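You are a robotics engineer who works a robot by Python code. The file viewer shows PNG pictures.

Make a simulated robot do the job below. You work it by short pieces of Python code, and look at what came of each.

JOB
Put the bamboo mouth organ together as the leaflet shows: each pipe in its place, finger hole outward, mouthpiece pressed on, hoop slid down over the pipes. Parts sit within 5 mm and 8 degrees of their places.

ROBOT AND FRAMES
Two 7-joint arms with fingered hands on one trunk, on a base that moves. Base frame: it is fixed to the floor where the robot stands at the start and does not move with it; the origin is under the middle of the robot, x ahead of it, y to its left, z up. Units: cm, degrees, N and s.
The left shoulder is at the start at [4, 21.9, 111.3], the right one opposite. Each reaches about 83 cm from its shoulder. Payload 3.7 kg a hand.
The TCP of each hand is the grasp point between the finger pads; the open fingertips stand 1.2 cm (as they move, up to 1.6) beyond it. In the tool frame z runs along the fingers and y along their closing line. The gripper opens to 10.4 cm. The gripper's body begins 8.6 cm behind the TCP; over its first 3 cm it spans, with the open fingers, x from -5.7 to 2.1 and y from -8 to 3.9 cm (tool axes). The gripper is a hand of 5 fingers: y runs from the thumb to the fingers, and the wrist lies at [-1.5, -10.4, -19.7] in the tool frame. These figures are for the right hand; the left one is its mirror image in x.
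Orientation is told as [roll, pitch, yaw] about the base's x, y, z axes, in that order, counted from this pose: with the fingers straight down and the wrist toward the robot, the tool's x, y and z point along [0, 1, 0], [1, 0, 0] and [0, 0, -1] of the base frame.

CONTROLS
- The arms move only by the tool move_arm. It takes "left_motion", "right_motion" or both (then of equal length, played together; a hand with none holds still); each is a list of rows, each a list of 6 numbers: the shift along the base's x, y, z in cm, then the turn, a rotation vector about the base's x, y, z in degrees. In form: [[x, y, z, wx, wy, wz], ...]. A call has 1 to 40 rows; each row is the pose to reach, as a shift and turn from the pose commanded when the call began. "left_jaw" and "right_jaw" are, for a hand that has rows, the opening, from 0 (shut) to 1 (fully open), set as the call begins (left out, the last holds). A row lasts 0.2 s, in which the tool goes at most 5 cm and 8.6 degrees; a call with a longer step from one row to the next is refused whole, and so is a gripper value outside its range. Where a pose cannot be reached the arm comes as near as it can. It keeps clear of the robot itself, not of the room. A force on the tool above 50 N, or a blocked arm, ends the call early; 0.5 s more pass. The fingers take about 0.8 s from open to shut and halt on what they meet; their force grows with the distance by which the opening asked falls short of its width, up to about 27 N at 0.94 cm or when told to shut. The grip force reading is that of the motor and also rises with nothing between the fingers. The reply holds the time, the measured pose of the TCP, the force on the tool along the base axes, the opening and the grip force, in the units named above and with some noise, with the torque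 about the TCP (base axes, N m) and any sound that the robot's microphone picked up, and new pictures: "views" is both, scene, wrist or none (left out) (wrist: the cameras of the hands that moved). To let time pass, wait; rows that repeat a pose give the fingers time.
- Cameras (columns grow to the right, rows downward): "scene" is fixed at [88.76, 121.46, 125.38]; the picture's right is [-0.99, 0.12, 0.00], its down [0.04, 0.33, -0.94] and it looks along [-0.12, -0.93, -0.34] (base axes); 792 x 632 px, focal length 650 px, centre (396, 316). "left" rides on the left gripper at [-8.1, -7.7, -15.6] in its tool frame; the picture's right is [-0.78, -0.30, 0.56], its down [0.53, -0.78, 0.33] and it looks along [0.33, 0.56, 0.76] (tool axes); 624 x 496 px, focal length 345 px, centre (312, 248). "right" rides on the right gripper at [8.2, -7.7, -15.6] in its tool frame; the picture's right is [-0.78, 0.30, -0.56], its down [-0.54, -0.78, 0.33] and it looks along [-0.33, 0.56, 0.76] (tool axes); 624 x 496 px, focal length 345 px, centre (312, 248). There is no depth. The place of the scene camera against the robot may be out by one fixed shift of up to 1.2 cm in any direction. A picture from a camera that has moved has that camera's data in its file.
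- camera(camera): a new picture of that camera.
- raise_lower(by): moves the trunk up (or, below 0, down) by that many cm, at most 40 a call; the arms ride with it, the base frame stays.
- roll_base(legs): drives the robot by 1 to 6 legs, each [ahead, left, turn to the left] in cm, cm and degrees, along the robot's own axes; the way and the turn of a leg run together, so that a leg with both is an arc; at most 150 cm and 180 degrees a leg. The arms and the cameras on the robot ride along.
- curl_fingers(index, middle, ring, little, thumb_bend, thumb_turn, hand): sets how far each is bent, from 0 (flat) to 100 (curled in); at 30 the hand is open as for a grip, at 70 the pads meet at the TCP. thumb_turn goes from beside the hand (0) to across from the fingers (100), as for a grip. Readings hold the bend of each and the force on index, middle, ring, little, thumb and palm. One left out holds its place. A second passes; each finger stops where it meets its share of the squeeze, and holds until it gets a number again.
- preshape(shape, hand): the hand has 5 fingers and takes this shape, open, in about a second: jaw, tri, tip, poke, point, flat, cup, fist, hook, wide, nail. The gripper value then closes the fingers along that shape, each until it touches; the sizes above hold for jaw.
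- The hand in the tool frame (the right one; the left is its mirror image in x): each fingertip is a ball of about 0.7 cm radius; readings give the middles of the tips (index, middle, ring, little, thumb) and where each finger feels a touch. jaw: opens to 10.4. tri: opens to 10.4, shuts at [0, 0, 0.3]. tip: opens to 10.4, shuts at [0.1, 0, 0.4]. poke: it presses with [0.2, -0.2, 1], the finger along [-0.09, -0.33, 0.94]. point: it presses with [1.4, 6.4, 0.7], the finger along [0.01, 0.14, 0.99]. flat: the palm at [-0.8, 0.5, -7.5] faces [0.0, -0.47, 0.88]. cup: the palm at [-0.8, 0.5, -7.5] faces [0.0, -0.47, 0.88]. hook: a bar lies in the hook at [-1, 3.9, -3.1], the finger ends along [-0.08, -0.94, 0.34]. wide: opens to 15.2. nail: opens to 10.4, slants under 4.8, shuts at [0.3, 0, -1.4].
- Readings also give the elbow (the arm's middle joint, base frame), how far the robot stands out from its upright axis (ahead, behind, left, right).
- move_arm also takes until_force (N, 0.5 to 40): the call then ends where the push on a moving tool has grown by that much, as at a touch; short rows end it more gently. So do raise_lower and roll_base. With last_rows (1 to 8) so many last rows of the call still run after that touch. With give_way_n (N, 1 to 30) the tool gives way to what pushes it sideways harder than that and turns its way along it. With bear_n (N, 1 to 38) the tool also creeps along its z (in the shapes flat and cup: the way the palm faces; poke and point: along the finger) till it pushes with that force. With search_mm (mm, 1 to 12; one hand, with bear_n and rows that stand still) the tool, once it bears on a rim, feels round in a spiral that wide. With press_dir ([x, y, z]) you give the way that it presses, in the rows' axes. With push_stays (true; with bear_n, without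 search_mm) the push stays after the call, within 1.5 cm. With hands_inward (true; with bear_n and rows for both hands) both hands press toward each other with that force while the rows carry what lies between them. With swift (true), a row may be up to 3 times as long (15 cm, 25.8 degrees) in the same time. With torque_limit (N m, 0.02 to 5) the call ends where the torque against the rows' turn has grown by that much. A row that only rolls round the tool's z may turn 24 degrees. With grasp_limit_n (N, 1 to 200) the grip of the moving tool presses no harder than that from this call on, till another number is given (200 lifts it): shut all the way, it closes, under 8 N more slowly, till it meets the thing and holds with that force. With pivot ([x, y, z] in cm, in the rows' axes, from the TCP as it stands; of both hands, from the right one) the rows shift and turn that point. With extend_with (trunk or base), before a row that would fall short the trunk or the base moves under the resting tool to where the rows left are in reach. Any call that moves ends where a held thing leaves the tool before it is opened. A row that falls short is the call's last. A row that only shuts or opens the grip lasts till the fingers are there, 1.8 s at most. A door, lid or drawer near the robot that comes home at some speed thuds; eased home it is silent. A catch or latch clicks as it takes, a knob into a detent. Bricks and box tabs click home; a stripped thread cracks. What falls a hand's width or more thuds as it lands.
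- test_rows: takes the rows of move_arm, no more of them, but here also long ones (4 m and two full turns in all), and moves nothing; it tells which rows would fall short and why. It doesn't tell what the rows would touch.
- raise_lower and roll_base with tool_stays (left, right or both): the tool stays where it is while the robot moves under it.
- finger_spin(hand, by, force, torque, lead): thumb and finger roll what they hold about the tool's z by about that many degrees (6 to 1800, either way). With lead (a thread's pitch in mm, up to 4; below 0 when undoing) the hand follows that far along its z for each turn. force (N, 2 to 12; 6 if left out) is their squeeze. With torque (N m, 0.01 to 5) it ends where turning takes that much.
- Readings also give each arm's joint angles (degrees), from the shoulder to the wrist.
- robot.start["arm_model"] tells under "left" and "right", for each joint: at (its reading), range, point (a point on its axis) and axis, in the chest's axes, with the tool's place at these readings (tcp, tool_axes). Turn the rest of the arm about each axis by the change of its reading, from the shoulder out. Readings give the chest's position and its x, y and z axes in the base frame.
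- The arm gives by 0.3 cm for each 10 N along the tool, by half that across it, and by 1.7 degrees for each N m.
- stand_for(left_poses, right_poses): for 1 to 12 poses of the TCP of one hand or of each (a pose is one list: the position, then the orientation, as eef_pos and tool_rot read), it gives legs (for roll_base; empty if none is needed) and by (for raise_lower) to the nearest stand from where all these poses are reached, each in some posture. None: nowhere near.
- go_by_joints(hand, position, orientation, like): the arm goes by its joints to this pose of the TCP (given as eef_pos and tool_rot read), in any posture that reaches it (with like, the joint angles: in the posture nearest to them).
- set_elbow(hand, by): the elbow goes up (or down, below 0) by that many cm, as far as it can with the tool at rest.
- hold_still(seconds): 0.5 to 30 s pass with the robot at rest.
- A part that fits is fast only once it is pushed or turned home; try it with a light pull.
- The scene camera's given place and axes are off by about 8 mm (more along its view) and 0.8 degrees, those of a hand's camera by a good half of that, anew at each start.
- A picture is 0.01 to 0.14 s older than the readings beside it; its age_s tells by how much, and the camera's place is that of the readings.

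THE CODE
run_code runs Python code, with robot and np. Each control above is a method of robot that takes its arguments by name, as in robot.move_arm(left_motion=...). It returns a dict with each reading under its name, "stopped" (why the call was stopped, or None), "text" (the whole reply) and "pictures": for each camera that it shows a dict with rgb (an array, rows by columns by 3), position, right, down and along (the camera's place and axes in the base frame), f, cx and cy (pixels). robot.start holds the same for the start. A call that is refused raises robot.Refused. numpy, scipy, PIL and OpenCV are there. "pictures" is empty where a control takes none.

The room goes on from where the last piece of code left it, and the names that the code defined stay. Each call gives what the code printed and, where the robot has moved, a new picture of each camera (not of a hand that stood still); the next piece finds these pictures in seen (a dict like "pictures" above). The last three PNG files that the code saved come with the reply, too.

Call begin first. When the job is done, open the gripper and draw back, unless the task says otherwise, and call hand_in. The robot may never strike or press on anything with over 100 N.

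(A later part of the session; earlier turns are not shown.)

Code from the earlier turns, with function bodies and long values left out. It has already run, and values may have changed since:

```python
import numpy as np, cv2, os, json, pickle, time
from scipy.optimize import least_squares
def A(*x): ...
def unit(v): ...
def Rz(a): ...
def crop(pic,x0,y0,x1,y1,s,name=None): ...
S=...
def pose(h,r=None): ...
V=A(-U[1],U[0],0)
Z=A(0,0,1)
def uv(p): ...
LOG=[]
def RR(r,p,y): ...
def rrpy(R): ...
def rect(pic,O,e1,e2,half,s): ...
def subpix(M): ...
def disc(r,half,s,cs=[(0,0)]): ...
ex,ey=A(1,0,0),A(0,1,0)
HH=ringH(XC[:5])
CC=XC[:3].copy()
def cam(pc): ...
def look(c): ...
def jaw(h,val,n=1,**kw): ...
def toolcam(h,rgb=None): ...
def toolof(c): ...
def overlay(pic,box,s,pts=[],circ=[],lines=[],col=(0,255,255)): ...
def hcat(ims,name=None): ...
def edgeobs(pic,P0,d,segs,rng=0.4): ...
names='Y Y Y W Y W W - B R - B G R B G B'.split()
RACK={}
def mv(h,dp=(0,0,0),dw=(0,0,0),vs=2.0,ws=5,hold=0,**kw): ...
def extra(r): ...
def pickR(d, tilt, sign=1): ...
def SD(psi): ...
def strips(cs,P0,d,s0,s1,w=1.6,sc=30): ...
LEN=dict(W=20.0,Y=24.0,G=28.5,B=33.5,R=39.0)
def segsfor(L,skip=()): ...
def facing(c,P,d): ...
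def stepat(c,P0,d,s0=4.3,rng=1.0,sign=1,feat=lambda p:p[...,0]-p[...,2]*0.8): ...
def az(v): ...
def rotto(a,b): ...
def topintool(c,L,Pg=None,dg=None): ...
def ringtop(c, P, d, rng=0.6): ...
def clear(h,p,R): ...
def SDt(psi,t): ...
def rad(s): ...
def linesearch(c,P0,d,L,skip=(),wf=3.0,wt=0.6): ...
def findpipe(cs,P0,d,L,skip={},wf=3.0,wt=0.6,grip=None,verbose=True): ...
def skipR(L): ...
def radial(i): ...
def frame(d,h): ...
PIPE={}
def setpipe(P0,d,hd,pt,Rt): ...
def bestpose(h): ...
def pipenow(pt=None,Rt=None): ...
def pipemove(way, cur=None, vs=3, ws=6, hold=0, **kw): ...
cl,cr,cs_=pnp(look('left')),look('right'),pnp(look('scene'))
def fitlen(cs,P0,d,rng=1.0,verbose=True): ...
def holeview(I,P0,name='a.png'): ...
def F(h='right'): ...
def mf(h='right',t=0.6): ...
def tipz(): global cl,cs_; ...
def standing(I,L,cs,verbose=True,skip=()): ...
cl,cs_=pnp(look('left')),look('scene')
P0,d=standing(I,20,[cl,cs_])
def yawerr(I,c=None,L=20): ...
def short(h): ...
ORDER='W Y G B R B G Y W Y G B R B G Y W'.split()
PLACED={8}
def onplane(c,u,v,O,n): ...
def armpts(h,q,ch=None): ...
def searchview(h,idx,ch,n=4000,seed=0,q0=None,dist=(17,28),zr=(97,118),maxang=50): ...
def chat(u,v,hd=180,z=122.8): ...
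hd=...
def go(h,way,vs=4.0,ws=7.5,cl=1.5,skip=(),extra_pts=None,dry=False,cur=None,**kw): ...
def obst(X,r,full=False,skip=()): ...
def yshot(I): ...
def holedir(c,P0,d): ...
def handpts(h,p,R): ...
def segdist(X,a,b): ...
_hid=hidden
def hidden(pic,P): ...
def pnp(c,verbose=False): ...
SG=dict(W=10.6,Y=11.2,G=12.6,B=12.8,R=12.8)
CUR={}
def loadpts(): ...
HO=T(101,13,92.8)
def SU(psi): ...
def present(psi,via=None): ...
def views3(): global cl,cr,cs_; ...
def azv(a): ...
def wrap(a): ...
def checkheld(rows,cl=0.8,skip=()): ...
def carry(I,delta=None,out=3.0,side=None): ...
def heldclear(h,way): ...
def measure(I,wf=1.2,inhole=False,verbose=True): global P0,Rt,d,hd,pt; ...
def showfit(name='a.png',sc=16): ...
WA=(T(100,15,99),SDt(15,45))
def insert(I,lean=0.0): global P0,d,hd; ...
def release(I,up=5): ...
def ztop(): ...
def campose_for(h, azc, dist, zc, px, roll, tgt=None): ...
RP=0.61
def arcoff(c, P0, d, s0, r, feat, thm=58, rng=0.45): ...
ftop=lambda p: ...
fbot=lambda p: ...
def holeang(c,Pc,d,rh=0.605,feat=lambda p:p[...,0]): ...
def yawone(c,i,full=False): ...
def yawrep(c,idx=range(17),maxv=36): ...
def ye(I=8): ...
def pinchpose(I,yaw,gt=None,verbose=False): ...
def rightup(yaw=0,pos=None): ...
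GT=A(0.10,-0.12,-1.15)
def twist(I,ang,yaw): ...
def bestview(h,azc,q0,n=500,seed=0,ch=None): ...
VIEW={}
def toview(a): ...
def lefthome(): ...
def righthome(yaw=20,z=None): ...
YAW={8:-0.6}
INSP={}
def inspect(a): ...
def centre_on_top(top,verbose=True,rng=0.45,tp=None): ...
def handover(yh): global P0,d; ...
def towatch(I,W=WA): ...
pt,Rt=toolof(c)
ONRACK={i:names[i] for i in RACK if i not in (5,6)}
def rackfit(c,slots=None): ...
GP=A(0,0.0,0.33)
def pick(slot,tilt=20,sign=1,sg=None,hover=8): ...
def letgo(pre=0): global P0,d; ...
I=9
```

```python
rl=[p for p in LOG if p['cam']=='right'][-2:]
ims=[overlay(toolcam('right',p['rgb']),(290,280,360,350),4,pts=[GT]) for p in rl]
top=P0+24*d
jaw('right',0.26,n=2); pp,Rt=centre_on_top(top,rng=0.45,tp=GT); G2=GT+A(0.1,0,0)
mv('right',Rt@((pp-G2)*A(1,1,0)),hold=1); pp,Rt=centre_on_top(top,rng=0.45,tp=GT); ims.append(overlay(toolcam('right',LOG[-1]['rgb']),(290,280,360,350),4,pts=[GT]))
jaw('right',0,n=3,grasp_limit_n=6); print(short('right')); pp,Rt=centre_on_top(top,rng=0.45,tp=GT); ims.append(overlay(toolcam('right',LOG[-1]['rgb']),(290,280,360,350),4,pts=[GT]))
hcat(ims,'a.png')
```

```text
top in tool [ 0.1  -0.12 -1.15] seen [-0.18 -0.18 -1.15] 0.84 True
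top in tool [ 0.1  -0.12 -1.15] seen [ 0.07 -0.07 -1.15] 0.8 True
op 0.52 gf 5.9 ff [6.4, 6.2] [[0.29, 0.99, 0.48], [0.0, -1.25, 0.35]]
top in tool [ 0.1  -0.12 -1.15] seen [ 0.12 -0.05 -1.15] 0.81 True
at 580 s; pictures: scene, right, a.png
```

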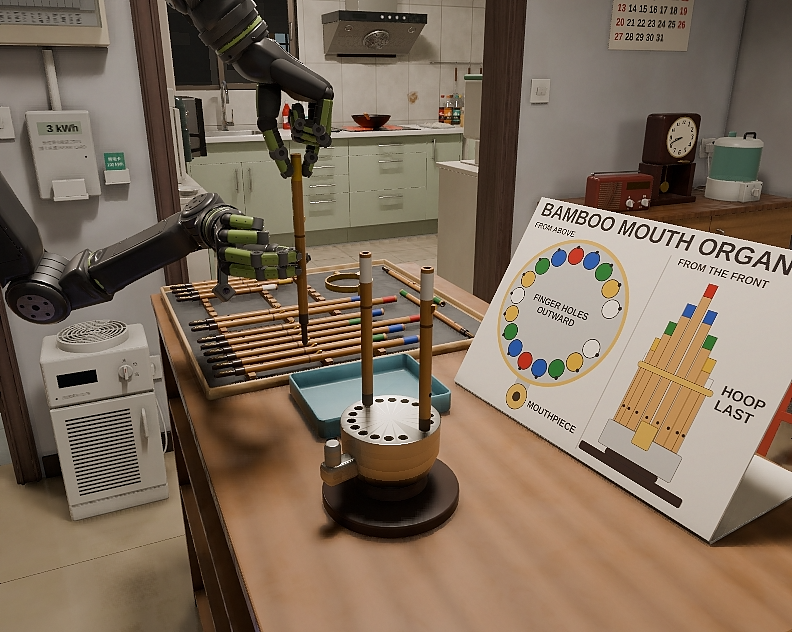

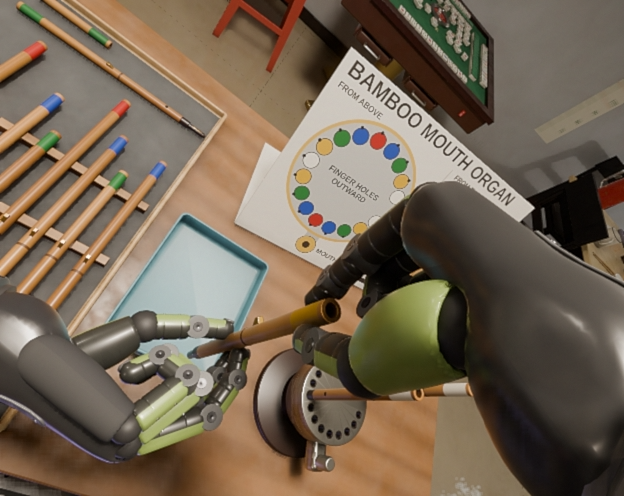

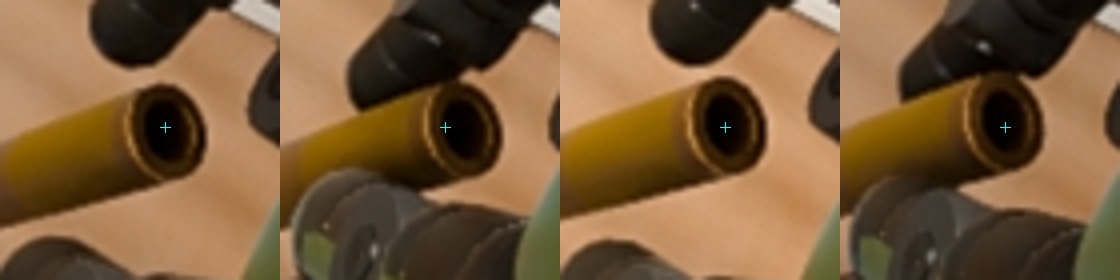

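```python
def handover(yh):
    global P0,d
    L=CUR['L']; sg=CUR['sg']
    jaw('right',0.26)
    p,R=pose('right'); zt=max(HO[2]+L+4.5,ztop()+4)
    go('right',[(A(p[0],p[1],max(p[2],zt)),R),(A(HO[0],HO[1],zt),RR(0,0,yh))])
    sk=dict(scene=[(sg-3,sg+3)],right=[(0,sg+4)],left=[(sg-1.5,99)])
    cs=views3(); pl,Rl=toolof(cl); gp=pl+Rl@GP; dd=Rl[:,0]*CUR['sign']
    P0,d=findpipe(cs,gp-sg*dd,dd,L,sk,wf=1.0,wt=1.8,grip=(sg,gp,0.1)); P0=fitlen([cl,cs_],P0,d,verbose=False)
    if np.linalg.norm(rotto(d,Z))>4.5: raise RuntimeError('tilted')
    top=P0+L*d; pp,Rt=centre_on_top(top,rng=0.7); top=bestpose('right')[0]+Rt@pp
    mv('right',Rt@(pp-GT-A(0,0,2.5)),vs=2); r=mv('right',Rt@A(0,0,2.5),vs=0.8,until_force=3,hold=1)
    if r['stopped']: raise RuntimeError('touch at top')
    closetop(top)
def closetop(top):
    G2=GT+A(0.03,0.03,0)
    for k in range(4):
        for j in range(2):
            pp,Rt=centre_on_top(top,False,rng=0.35 if k==0 else 0.5,tp=GT); e=(pp-G2)*A(1,1,0)
            if np.linalg.norm(e)<0.07: break
            mv('right',Rt@e,hold=1)
        jaw('right',0,n=3,grasp_limit_n=6); f=S['last']['right_finger forces']; t=S['last']['right_fingertips']
        p2,Rt=centre_on_top(top,False,rng=0.45,tp=GT); print('pinch',pp,'->',p2,short('right'))
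        if min(f[0],f[4])>4 and t[0][1]-t[4][1]>2.0 and -0.04<p2[0]<0.3 and p2 is not GT: return
        jaw('right',0.26,n=2)
    raise RuntimeError('right grip')
letgo(72); I=9; carry(I); towatch(I)
```

```text
hole az 109.4 view -5 q 0.60 s 6.96 n 7
fit left 9/9 right 14/14 scene 15/16 tip [100.96  13.13  92.51] tilt [-0.6 -0.3]
 hole az 109.8 view -5 q 0.61 s 6.98 n 7
top in tool [ 0.33 -0.2  -1.43]
turn -26 arc -16
right uv [ 96.38  26.05 115.02] rpy [-1.2 -1.1 46.1] F [ 0.1 -0.1 -0.5] op 0.46 q [114  55 -99 105 102 -59   4] elb [124.  55. 130.]
op 0.46 gf 6.1 ff [6.1, 6.0] [[0.28, 0.85, 0.48], [0.08, -1.26, 0.24]]
fit left 12/12 right 14/14 scene 3/3 tip [96.71 25.97 92.43] tilt [0.2 0. ]
 vs model [ 0.01 -0.01  0.08] tip-hole (out,tan,z) [ 2.75 -0.22  0.99]
at 593 s; pictures: scene, right, left, a.png
```

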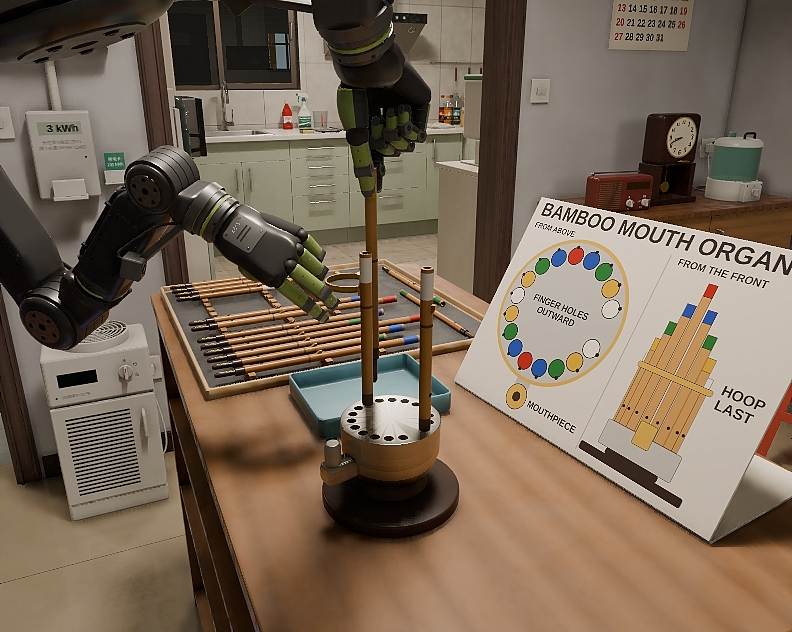

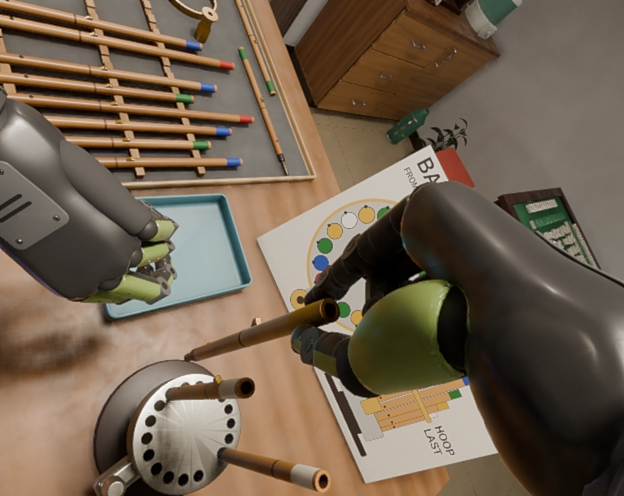

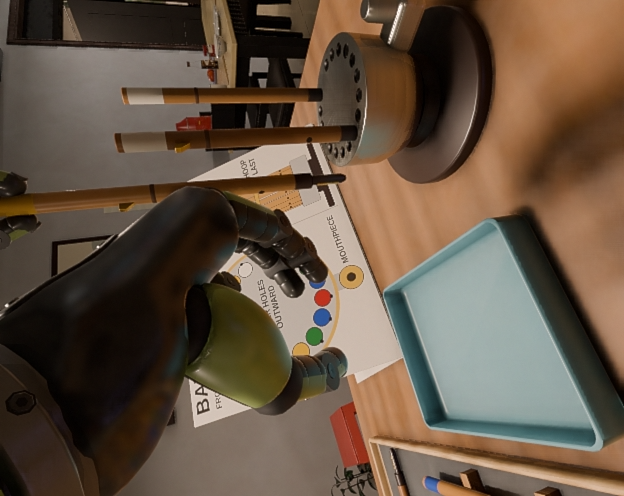

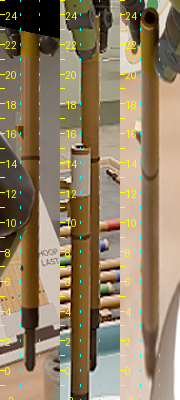

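```python
def insert(I,lean=0.5):
    global P0,d,hd
    L=CUR['L']; nb=[j for j in (I-1,I+1) if j in PLACED]; rd_=radial(I)
    aw=unit(HH[I]-HH[nb[0]]) if len(nb)==1 else rd_
    dl=unit(Z+np.tan(np.radians(lean if nb else 0))*aw); side=aw*0.35 if len(nb)==1 else 0
    pipemove([(HH[I]+rd_*1.5+side+Z*0.7,dl,rd_)],cur=(pt,Rt),vs=0.7,ws=2,hold=1)
    measure(I,wf=0.6,verbose=len(nb)==2)
    tg=HH[I]+Z*0.55+(aw*0.04 if len(nb)==1 else 0)
    pipemove([(HH[I]+rd_*0.5+side*0.7+Z*0.6,dl,rd_),(tg,dl,rd_)],cur=(pt,Rt),vs=0.4,ws=1,hold=1)
    for k in range(3):
        measure(I,wf=0.5); e=(P0-tg)*A(1,1,0); et=(P0+L*d-tg-L*dl)*A(1,1,0)
        if np.linalg.norm(e)<0.12 and np.linalg.norm(et)<0.2: break
        if np.linalg.norm(e)>0.6: raise RuntimeError('tip far off')
        pipemove([(tg,dl,rd_)],cur=(pt,Rt),vs=0.4,ws=1,hold=1)
    else: raise RuntimeError('no convergence')
    r=pipemove([(HH[I]-Z*0.6,dl,rd_),(HH[I]-Z*2.6,unit(dl+Z),rd_)],cur=(pt,Rt),vs=0.3,ws=1,until_force=2.5,hold=1)
    if r['stopped']: raise RuntimeError('blocked '+str(mf()))
    measure(I,wf=0.3,inhole=True)
    if np.linalg.norm((P0-HH[I])[:2])>0.25 or abs(P0[2]-CC[2]+2.6)>0.3: raise RuntimeError('not in')
    top=P0+(L-1.5)*d; mv('right',(HH[I]-top)*A(1,1,0)+Z*(CC[2]-3.03-P0[2]),vs=0.15,hold=1); print('seat',mf())
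def release(I,up=5):
    jaw('right',0,n=3,grasp_limit_n=3.5); jaw('right',0.2,n=2); PLACED.add(I); mv('right',Z*max(up,ztop()+3-pose('right')[0][2]),vs=1)
insert(I); release(I); righthome(); inspect(100); lefthome()
hcat([crop(INSP[100],300,60,624,400,1.5)],'a.png')
```

```text
fit left 2/2 right 3/3 scene 16/16 tip [97.13 28.66 92.05] tilt [-0.2  0.1]
 vs model [-0.11  0.11  0.03] tip-hole (out,tan,z) [ 0.04 -0.09  0.56]
fit left 0/0 right 0/0 scene 13/13 tip [97.18 28.74 88.97] tilt [-0.3 -0.4]
 vs model [-0.05  0.02 -0.04] tip-hole (out,tan,z) [-0.05 -0.06 -2.59]
seat [-0.28 -0.17  2.37]
  yaw left pipe 8: -2.2 (view -4 q 0.66 s 7.00) [ 0.01 -0.03  0.06]
  yaw left pipe 9: -1.6 (view 21 q 0.64 s 7.03) [ 0.01 -0.02 -0.03]
at 612 s; pictures: scene, right, left, a.png
```

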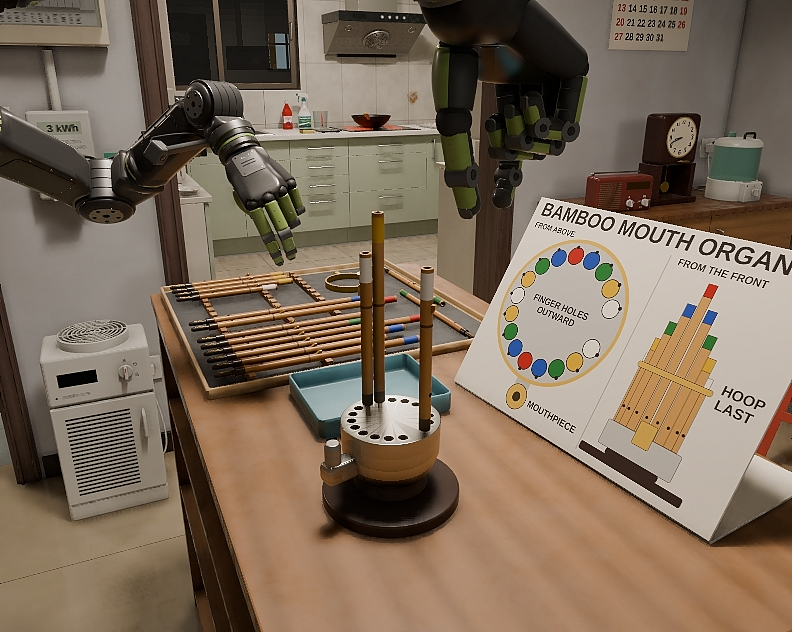

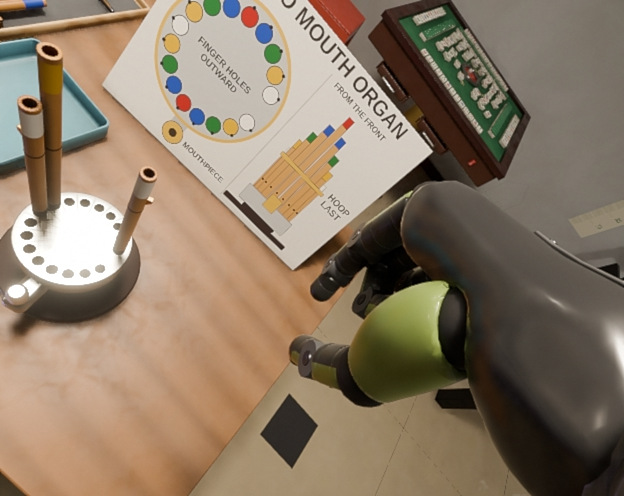

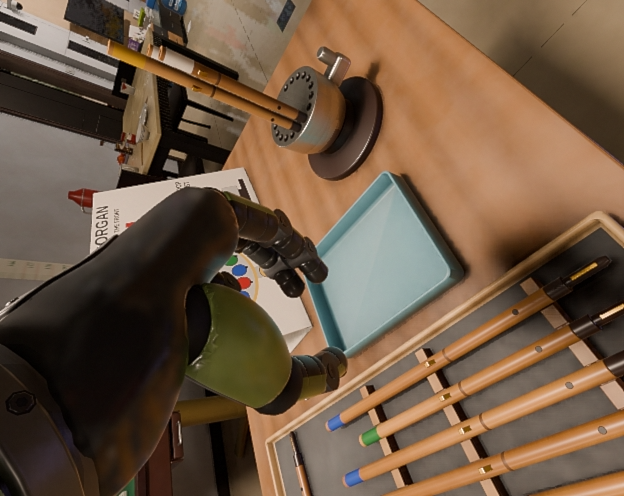

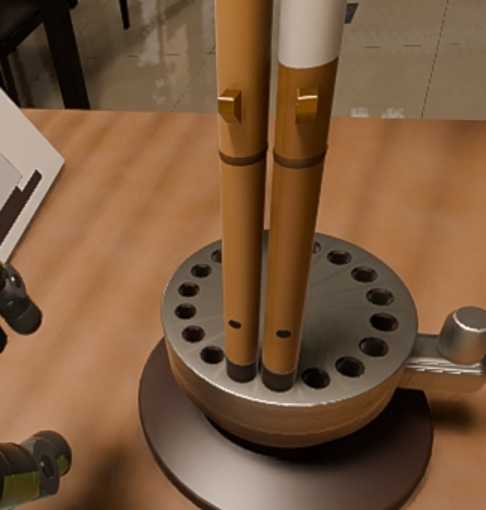

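```python
def pinchclear(I,yaws):
    top=HH[I]+Z*(LEN[ORDER[I]]-3); out=[]
    for y in yaws:
        R=RR(0,0,y); out.append((y,round(min(obst(*handpts('right',top-R@GT+Z*dz,R),skip=(I,))[0] for dz in np.arange(0,max(ztop()-top[2],0)+4,0.7)),1)))
    return out
print(pinchclear(0,range(-60,130,20)))
pick(3)
for psi in (5,-5,-15):
    try: present(psi); break
    except RuntimeError as e: print(psi,str(e)[:200])
else: raise SystemExit
handover(80-(264-165-psi)); letgo(); I=0; carry(I,delta=95); towatch(I)
```

```text
[(-60, 1.6), (-40, 0.9), (-20, 0.0), (0, -0.8), (20, -0.8), (40, -0.1), (60, 0.5), (80, 1.2), (100, 1.4), (120, 1.3)]
pick off [-0.67 -0.31  2.99] dz 0.09 own 0.16 n 5/9
pick off [ 0.17 -0.05  0.71] dz 0.15 own 0.16 n 3/9
left op 0.62 gf 8.6 ff [5.4, 5.2, 9.8] [[-0.88, 0.97, 0.32], [0.83, 1.09, 0.38], [0.03, -1.15, 0.29]]
left uv [101.58  13.02 103.27] rpy [ 90.2   0.1 -85. ] F [-0.6  0.1  0.2] op 0.63 q [  59   24 -102  124  -38  -72    3] elb [117. -24. 108.]
fit left 6/6 right 3/4 scene 9/9 tip [101.46  12.94  92.82] tilt [-1.2 -0.6]
top in tool [ 0.1  -0.08  4.46] seen [ 0.13 -0.14  4.46] 0.96 True
pinch [ 0.1  -0.12 -1.15] -> [ 0.1  -0.12 -1.15] op 0.42 gf 6.1 ff [7.3, 7.6] [[0.08, 0.96, 0.27], [0.0, -1.31, 0.4]]
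pinch [ 0.18 -0.1  -1.15] -> [ 0.2  -0.14 -1.15] op 0.93 gf 5.8 ff [5.2, 5.0] [[0.12, 1.04, 0.39], [-0.09, -1.25, 0.25]]
 hole az 161.2 view -1 q 0.63 s 7.00 n 5
fit left 7/8 right 4/10 scene 11/12 tip [101.39  12.89  93.05] tilt [-0.4 -0.5]
 hole az 161.4 view -3 q 0.57 s 7.00 n 6
top in tool [ 0.29 -0.09 -1.38]
turn 102 arc 163
right uv [ 98.12  39.65 111.04] rpy [ 0.5 -0.4 87.8] F [1.2 0.3 0.7] op 1.01 q [ 109   62 -103   80  133  -82  -70] elb [125.  58. 128.]
op 1.01 gf 5.8 ff [5.4, 5.2] [[0.12, 1.04, 0.39], [-0.06, -1.19, 0.22]]
fit left 11/12 right 8/8 scene 9/12 tip [98.71 39.77 92.36] tilt [-0.4 -0.2]
 vs model [0.15 0.18 0.05] tip-hole (out,tan,z) [ 3.01 -0.25  0.88]
 yaw err scene -7.7 model -0.0 {'ang': 12.8, 's': 6.99, 'q': 0.69, 'n': 5}
at 659 s; pictures: scene, right, left, a.png
```

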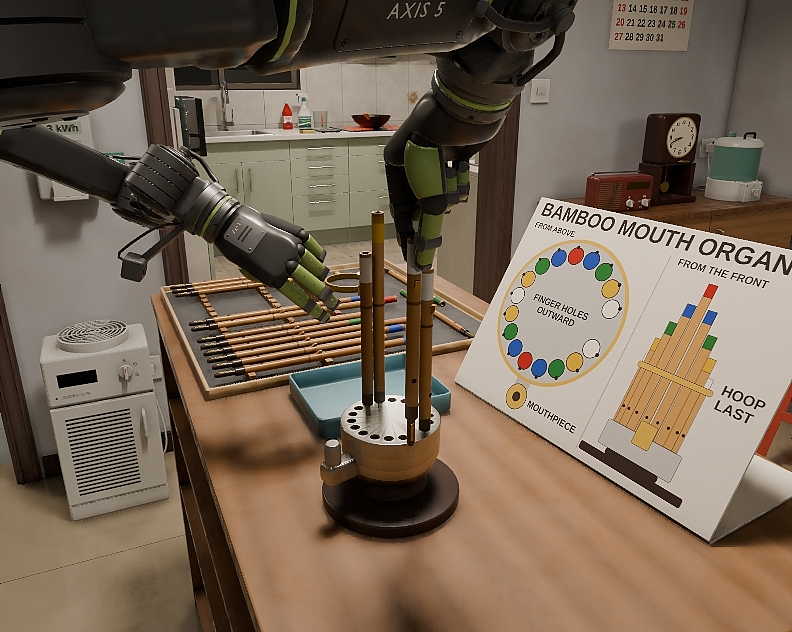

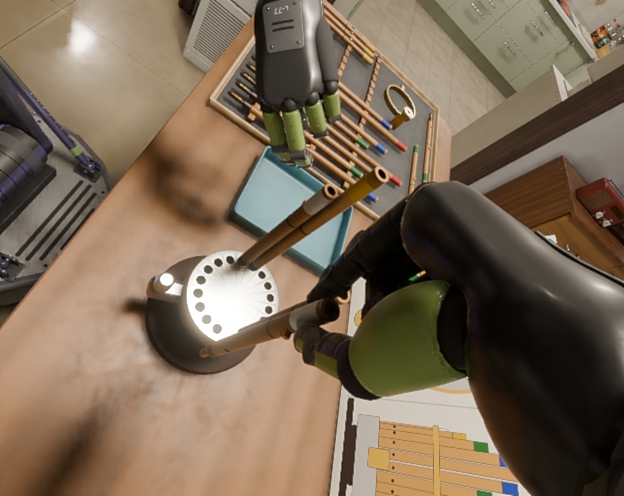

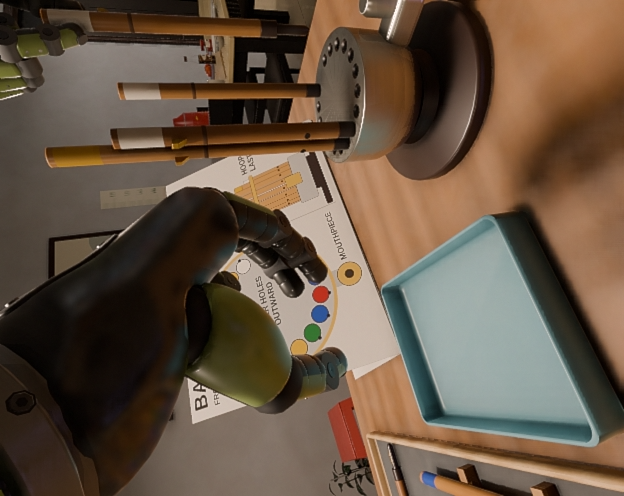

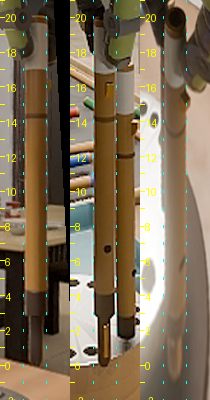

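```python
insert(I); release(I); lefthome(); inspect(-100); righthome()
crop(INSP[-100],0,60,330,400,1.5).save('a.png')
```

```text
yaw err scene -1.0 model 0.5 {'ang': 18.9, 's': 6.99, 'q': 0.71, 'n': 5}
fit left 8/12 right 11/11 scene 12/12 tip [98.1  36.78 92.18] tilt [0.1 0.4]
 vs model [-0.02 -0.02  0.  ] tip-hole (out,tan,z) [-0.04  0.02  0.66]
 yaw err scene -2.2 model -0.1 {'ang': 17.4, 's': 7.01, 'q': 0.7, 'n': 5}
fit left 7/9 right 8/8 scene 9/9 tip [98.12 36.74 88.81] tilt [0.2 0.2]
 vs model [-0.04  0.1  -0.03] tip-hole (out,tan,z) [-0.07 -0.   -2.74]
 yaw err scene -3.2 model 0.0 {'ang': 16.3, 's': 7.0, 'q': 0.52, 'n': 5}
seat [ 0.04 -0.13  0.06]
  yaw right pipe 0: -6.3 (view -3 q 0.62 s 6.99) [-0.02 -0.01 -0.01]
OFF by 0.56 0.4 ["right joints allow a turn about the tool's z of: [160.0, -90.0]"]
at 681 s; pictures: scene, right, left, a.png
```

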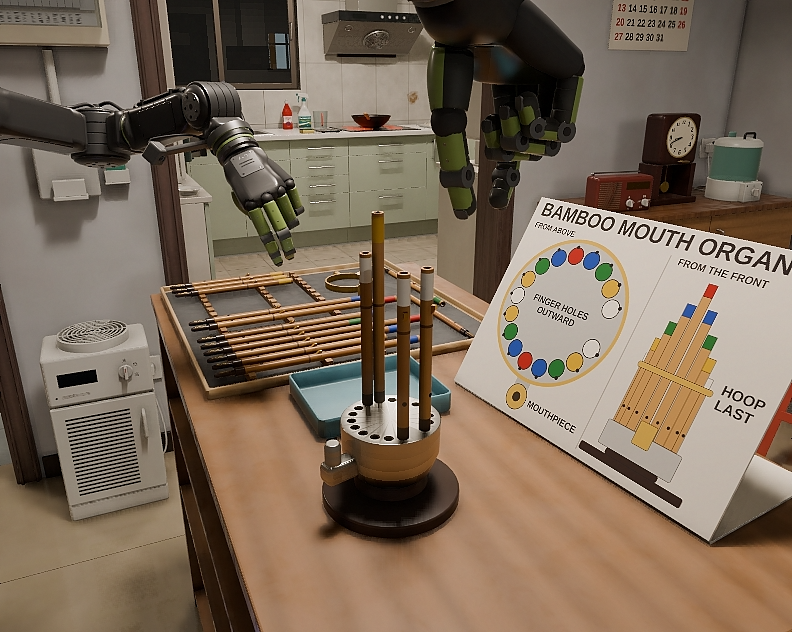

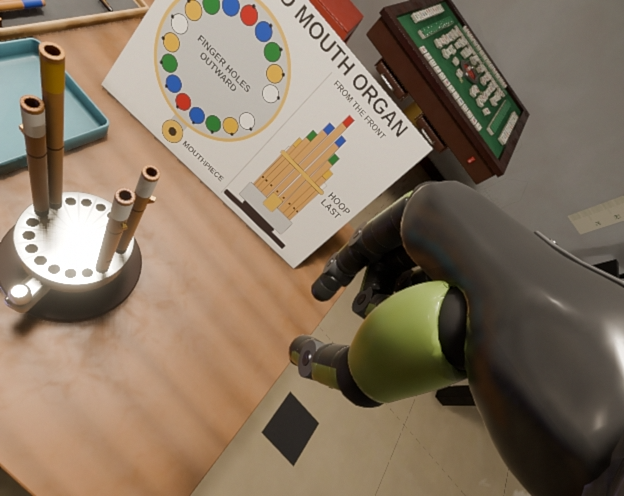

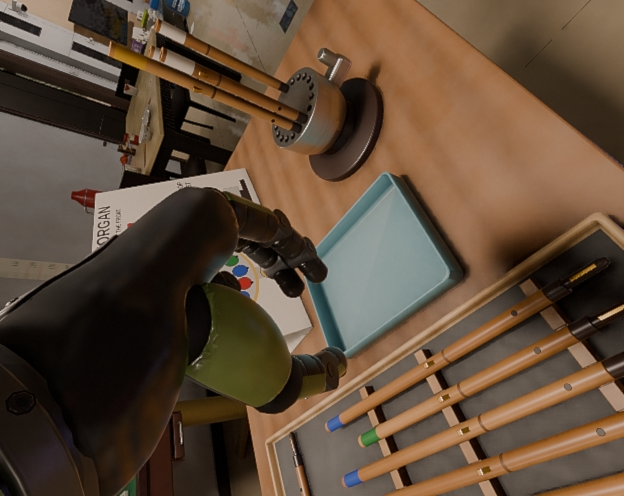

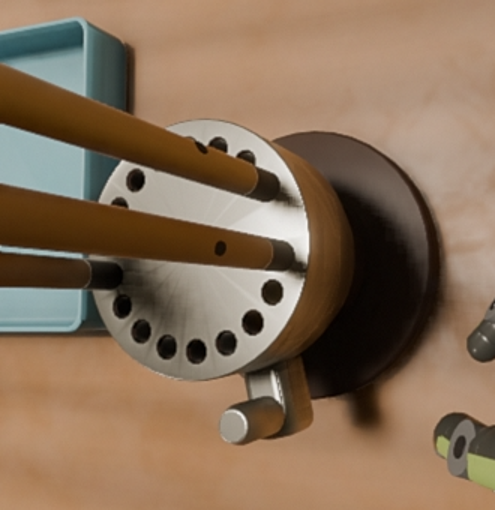

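```python
def sceneyaw(I):
    c=look('scene'); return round(wrap(az(holeang(c,HH[I]-3*Z,Z)[0])-az(radial(I))),1)
def fix(I,a,yaw,tol=3.0,n=3):
    for k in range(n):
        e=YAW[I]
        if abs(e)<=tol: break
        twist(I,float(-e-1.8),yaw); righthome() if VIEW[a][0]=='left' else None
        inspect(a)
    lefthome() if VIEW[a][0]=='left' else righthome()
def pinchpose(I,yaw,gt=None,verbose=False):
    gt=GT if gt is None else gt
    top=HH[I]+Z*(LEN[ORDER[I]]-3); R=RR(0,0,yaw)
    if S['last']['right_opening']>2.3 or S['last']['right_opening']<1.7: jaw('right',0.2)
    c_=min(obst(*handpts('right',top-R@gt+Z*dz,R),skip=(I,))[0] for dz in np.arange(0,max(ztop()-top[2],0)+3,0.7))
    if c_<0.35: raise RuntimeError('pinch clearance %.2f'%c_)
    p,R_=pose('right')
    if p[2]<ztop()+1.5: righthome(np.clip(yaw,-30,60)); p,R_=pose('right')
    zt=ztop()+2.5; go('right',[(A(p[0],p[1],max(p[2],zt+1)),R_),(A(top[0],top[1],max(p[2],zt+1)),R),(A(top[0],top[1],zt),R)],cl=0.6)
    if zt>top[2]+3.2:
        pt,Rt=toolof(pnp(look('right'))); mv('right',(top-Rt@gt-pt)*A(1,1,0)); mv('right',Z*(top[2]+2.5-zt),vs=1.0)
    pp,Rt=centre_on_top(top,verbose); e=pp-gt; mv('right',Rt@A(e[0],e[1],0.5),vs=1); r=mv('right',Rt@A(0,0,e[2]-0.5),vs=0.6,until_force=2.5,hold=1)
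    if r['stopped']: raise RuntimeError('touch')
    for k in range(2):
        pp,Rt=centre_on_top(top,verbose,rng=0.35); e=(pp-gt)*A(1,1,0)
        if not 0.05<np.linalg.norm(e)<0.4: break
        mv('right',Rt@e,hold=1)
    return pp
print(sceneyaw(0)); fix(0,-100,85); print(sceneyaw(0),YAW)
```

```text
-10.8
twist 0 4.497048897678963 op 0.76 gf 4.1 ff [3.9, 3.9] [[0.09, 1.18, 0.47], [0.0, -1.14, 0.29]]
  yaw right pipe 0: -1.4 (view -4 q 0.64 s 6.97) [-0.01 -0.01 -0.01]
-3.3 {8: -2.1811072127131865, 16: -1.8913293300618648, 9: -1.5893072402100756, 0: -1.4171593626857089}
at 705 s; pictures: scene, right
```

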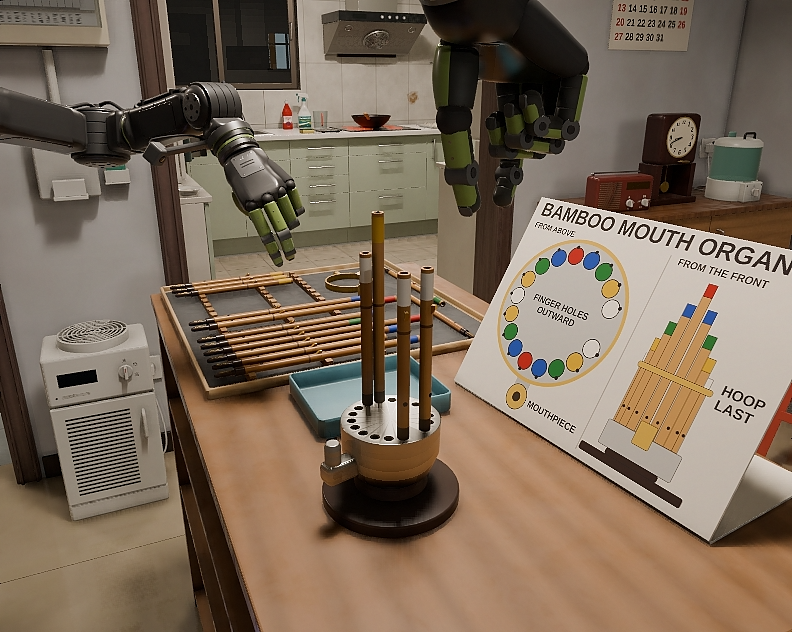

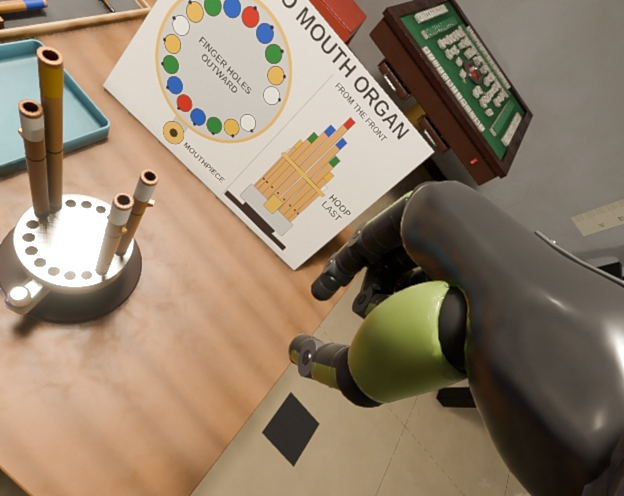

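```python
_letgo=letgo
def letgo(pre=0,bias=2.5):
    _letgo(pre); F_=PIPE['F']; PIPE['F']=F_@Rz(-bias)
def fetch(slot,I_,psis,yi,delta,W=WA,side=None,**kw):
    global I
    I=I_; assert ORDER[I]==ONRACK[slot]; print('pinch clearance',pinchclear(I,[yi-15,yi,yi+15]))
    pick(slot,**kw)
    for psi in psis:
        try: present(psi); break
        except RuntimeError as e: print(psi,str(e)[:200])
    else: raise RuntimeError('no presentation')
    D=az(radial(I))-(psi+162); D+=360*round((delta-D)/360)
    handover(yi-D); letgo(); carry(I,delta=D,side=side); towatch(I,W)
fetch(2,15,(-80,-70),-15,-120)
```

```text
pinch clearance [(-30, 2.0), (-15, 1.8), (0, 1.7)]
pick off [-0.38 -0.1   3.2 ] dz 0.02 own 0.18 n 6/7
pick off [-0.   -0.15  0.63] dz 0.01 own 0.17 n 4/7
left op 0.98 gf 9.2 ff [3.4, 4.3, 7.5] [[-0.87, 1.09, 0.39], [0.8, 1.03, 0.35], [-0.07, -1.12, 0.25]]
left uv [101.08  12.78 104.  ] rpy [  89.8   -0.1 -169.8] F [ 0.2  0.5 -0.7] op 0.96 q [  38   12  -28   75  118  -93 -165] elb [122. -19. 100.]
fit left 6/6 right 6/6 scene 10/12 tip [101.21  12.57  92.71] tilt [-0.5  1.3]
top in tool [0.15 0.1  4.55] seen [ 0.3  -0.06  4.55] 0.89 True
pinch [ 0.1  -0.12 -1.15] -> [ 0.42 -0.25 -1.15] op 0.43 gf 6.1 ff [6.4, 6.3] [[0.03, 0.99, 0.52], [-0.05, -1.34, 0.25]]
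pinch [ 0.28 -0.09 -1.15] -> [ 0.1  -0.12 -1.15] op 0.79 gf 6.0 ff [5.3, 5.2] [[0.11, 0.93, 0.47], [0.07, -1.34, 0.26]]
pinch [ 0.08 -0.16 -1.15] -> [ 0.1  -0.12 -1.15] op 0.68 gf 6.0 ff [5.8, 5.7] [[0.14, 0.84, 0.43], [0.02, -1.41, 0.34]]
pinch [ 0.1  -0.12 -1.15] -> [ 0.1  -0.12 -1.15] op 0.47 gf 5.9 ff [6.6, 6.1] [[0.11, 0.87, 0.48], [0.01, -1.42, 0.39]]
Traceback (most recent call last):
  File "code85", line 15, in <module>
    fetch(2,15,(-80,-70),-15,-120)
    ~~~~~^^^^^^^^^^^^^^^^^^^^^^^^^
  File "code85", line 14, in fetch
    handover(yi-D); letgo(); carry(I,delta=D,side=side); towatch(I,W)
    ~~~~~~~~^^^^^^
  File "code80", line 15, in handover
    closetop(top)
    ~~~~~~~~^^^^^
  File "code80", line 27, in closetop
    raise RuntimeError('right grip')
RuntimeError: right grip
at 750 s; pictures: scene, right, left
```

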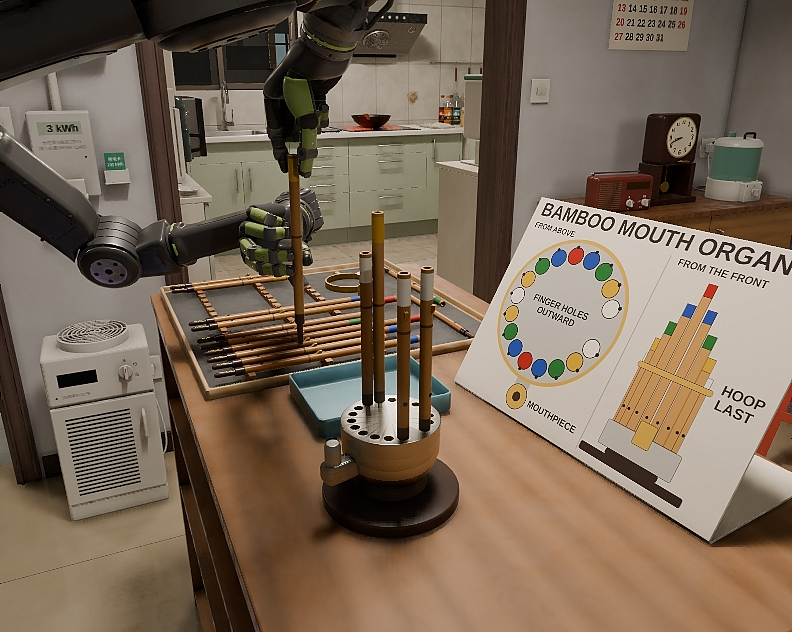

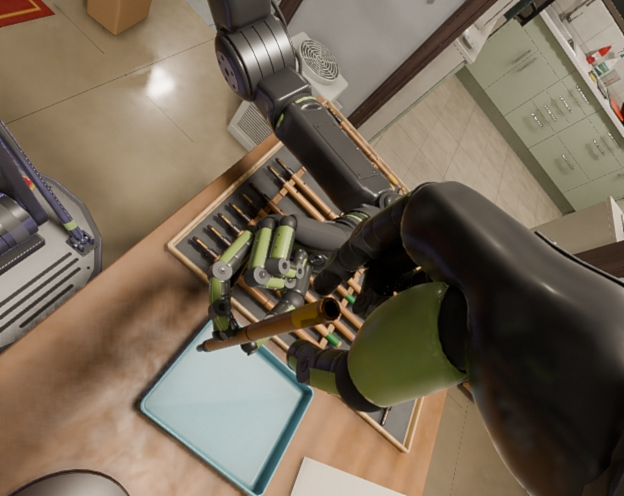

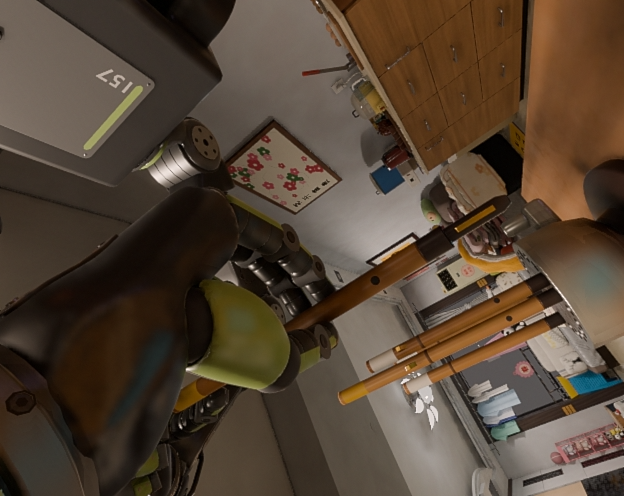

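```python
def ringtop(c,P,d,rng=0.6):
    e1=unit(np.cross(d,[0.3,1,0.1])); e2=np.cross(d,e1)
    im=rect(c,P,e1,e2,0.6+rng,40).astype(np.float32); f=np.log(np.clip(im[...,0],0,255)+6)
    tp=disc(0.6,0.6,40)-2*disc(0.39,0.6,40); mk=(disc(0.55,0.6,40)>0.5).astype(np.float32)
    M=cv2.matchTemplate(f,tp,cv2.TM_CCOEFF_NORMED,mask=mk); M=np.nan_to_num(M)
    x,y,q=subpix(M); return P+(x/40-rng)*e1+(y/40-rng)*e2,float(q)
rl=[p for p in LOG if p['cam']=='right'][-9:]; ims=[]
for p in rl:
    tc=toolcam('right',p['rgb']); pp,q=ringtop(tc,GT,A(0,0,1.),0.5); print(pp,round(q,2))
    tc['rgb']=(255*(p['rgb']/255.)**0.6).astype(np.uint8); ims.append(overlay(tc,(305,290,350,335),3,pts=[pp]))
hcat(ims,'a.png')
```

```text
[-0.31 -0.1  -1.15] 0.92
[ 0.26 -0.08 -1.15] 0.94
[ 0.15 -0.28 -1.15] 0.87
[ 0.42 -0.05 -1.15] 0.93
[ 0.06 -0.13 -1.15] 0.94
[ 0.17 -0.32 -1.15] 0.88
[-0.04 -0.36 -1.15] 0.93
[ 0.12 -0.12 -1.15] 0.89
[ 0.17 -0.41 -1.15] 0.88
at 750 s; pictures: a.png
```

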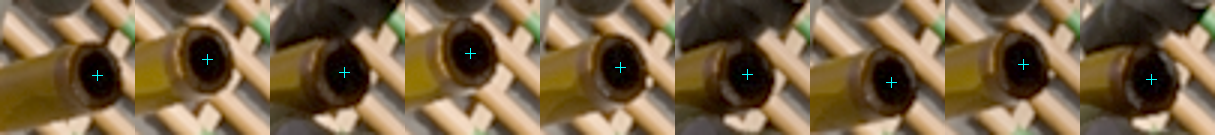

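```python
closetop(P0+24*d); letgo(); carry(I,delta=-120); towatch(I)
```

```text
pinch [ 0.12 -0.04 -1.15] -> [ 0.11 -0.08 -1.15] op 0.89 gf 5.8 ff [6.1, 6.0] [[0.11, 1.07, 0.38], [0.0, -1.09, 0.29]]
 hole az 75.5 view -2 q 0.53 s 6.97 n 6
fit left 9/9 right 11/13 scene 15/16 tip [100.86  12.17  92.76] tilt [0.5 2.5]
 hole az 76.1 view -5 q 0.56 s 6.96 n 7
top in tool [-0.01  0.12 -1.19]
turn -110 arc -135
right uv [ 92.05  36.82 115.06] rpy [ 1.   2.3 -6. ] F [ 0.  -1.4 -0.1] op 0.85 q [ 132   54 -123  101   87  -64   53] elb [125.  55. 136.]
op 0.85 gf 6.0 ff [6.1, 6.1] [[0.12, 1.18, 0.43], [0.0, -1.09, 0.29]]
fit left 11/16 right 12/13 scene 16/16 tip [92.15 36.66 92.4 ] tilt [0.1 0.5]
 vs model [ 0.04 -0.35  0.02] tip-hole (out,tan,z) [2.68 0.12 0.89]
at 765 s; pictures: scene, right, left, a.png
```

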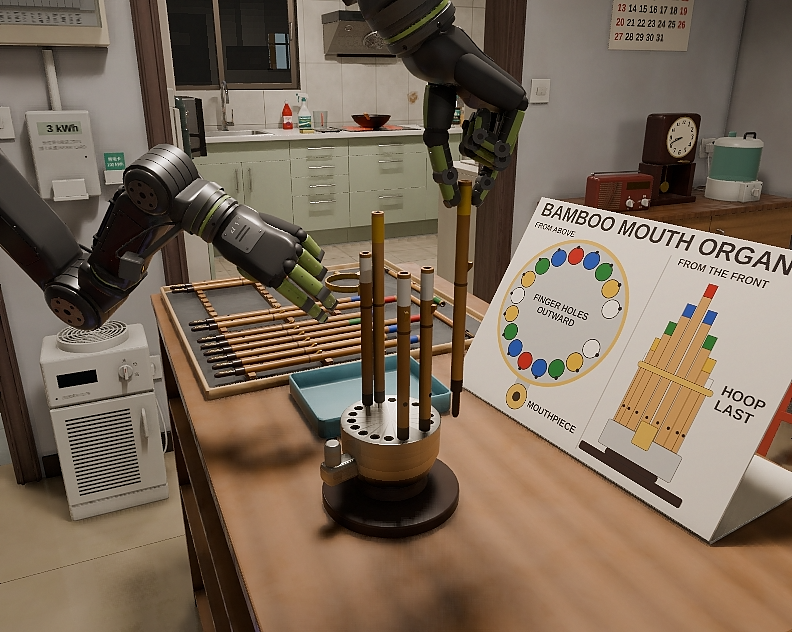

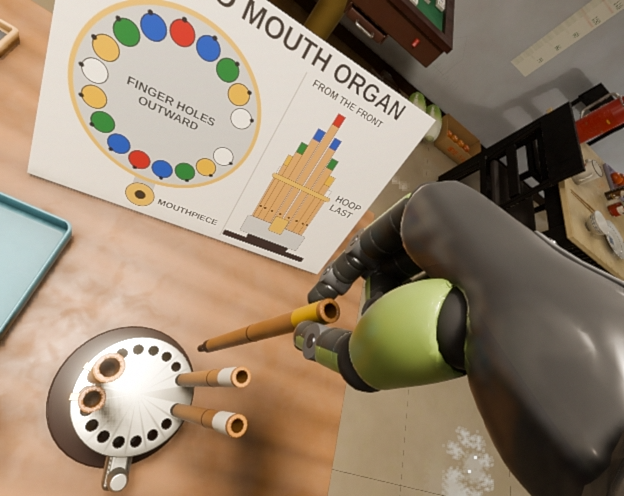

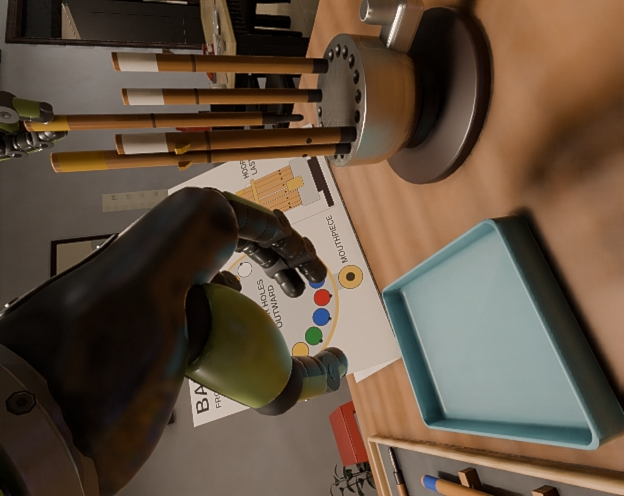

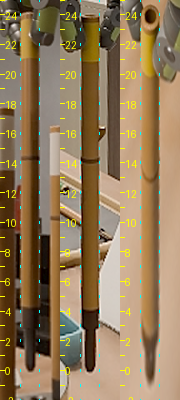

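```python
_measure=measure
def measure(I,wf=1.2,inhole=False,verbose=True):
    global pt,Rt,P0,d,hd
    L=CUR['L']; cs=views3(); pt,Rt=toolof(cr); Pm,dm,hd=pipenow(pt,Rt); gp=Pm+(L-1.5)*dm; sk=skipR(L)
    if inhole: sk={k:v+[(0,3.3)] for k,v in sk.items()}
    P0,d=findpipe(cs,Pm,dm,L,sk,wf=wf,wt=0.3,grip=(L-1.5,gp,0.12),verbose=verbose)
    cc_=[c for c in (cl,cs_) if not hidden(c,P0+4.4*d)]
    if cc_:
        Pn=fitlen(cc_,P0,d,rng=0.5,verbose=False)
        if np.isfinite(Pn).all(): P0=Pn
    if verbose: print('   vs model',uv(P0-Pm),'tip-hole',np.round([(P0-HH[I])@radial(I),(P0-HH[I])@np.cross(Z,radial(I)),P0[2]-CC[2]],2))
    setpipe(P0,d,hd,pt,Rt)
def finish(a,yaw=None):
    insert(I); yi=rrpy(pose('right')[1])[2]; release(I)
    if VIEW[a][0]=='left': righthome()
    else: lefthome()
    inspect(a); fix(I,a,yi if yaw is None else yaw); print({k:round(v,1) for k,v in sorted(YAW.items())})
finish(-55)
```

```text
fit left 12/16 right 10/11 scene 3/3 tip [94.88 35.14 92.19] tilt [-1.7  0.1]
   vs model [ 0.41 -0.01  0.07] tip-hole [-0.41 -0.27  0.73]
fit left 14/16 right 12/13 scene 2/2 tip [94.24 35.17 92.01] tilt [-0.2 -0.3]
   vs model [ 0.03 -0.11  0.03] tip-hole [0.11 0.08 0.52]
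fit left 12/13 right 8/10 scene 0/0 tip [94.64 34.93 88.95] tilt [-1.   0.4]
   vs model [ 0.11 -0.29  0.02] tip-hole [-0.35  0.04 -2.55]
Traceback (most recent call last):
  File "code88", line 19, in <module>
    finish(-55)
    ~~~~~~^^^^^
  File "code88", line 15, in finish
    insert(I); yi=rrpy(pose('right')[1])[2]; release(I)
    ~~~~~~^^^
  File "code81", line 20, in insert
    if np.linalg.norm((P0-HH[I])[:2])>0.25 or abs(P0[2]-CC[2]+2.6)>0.3: raise RuntimeError('not in')
                                                                        ^^^^^^^^^^^^^^^^^^^^^^^^^^^^
RuntimeError: not in
at 772 s; pictures: scene, right
```

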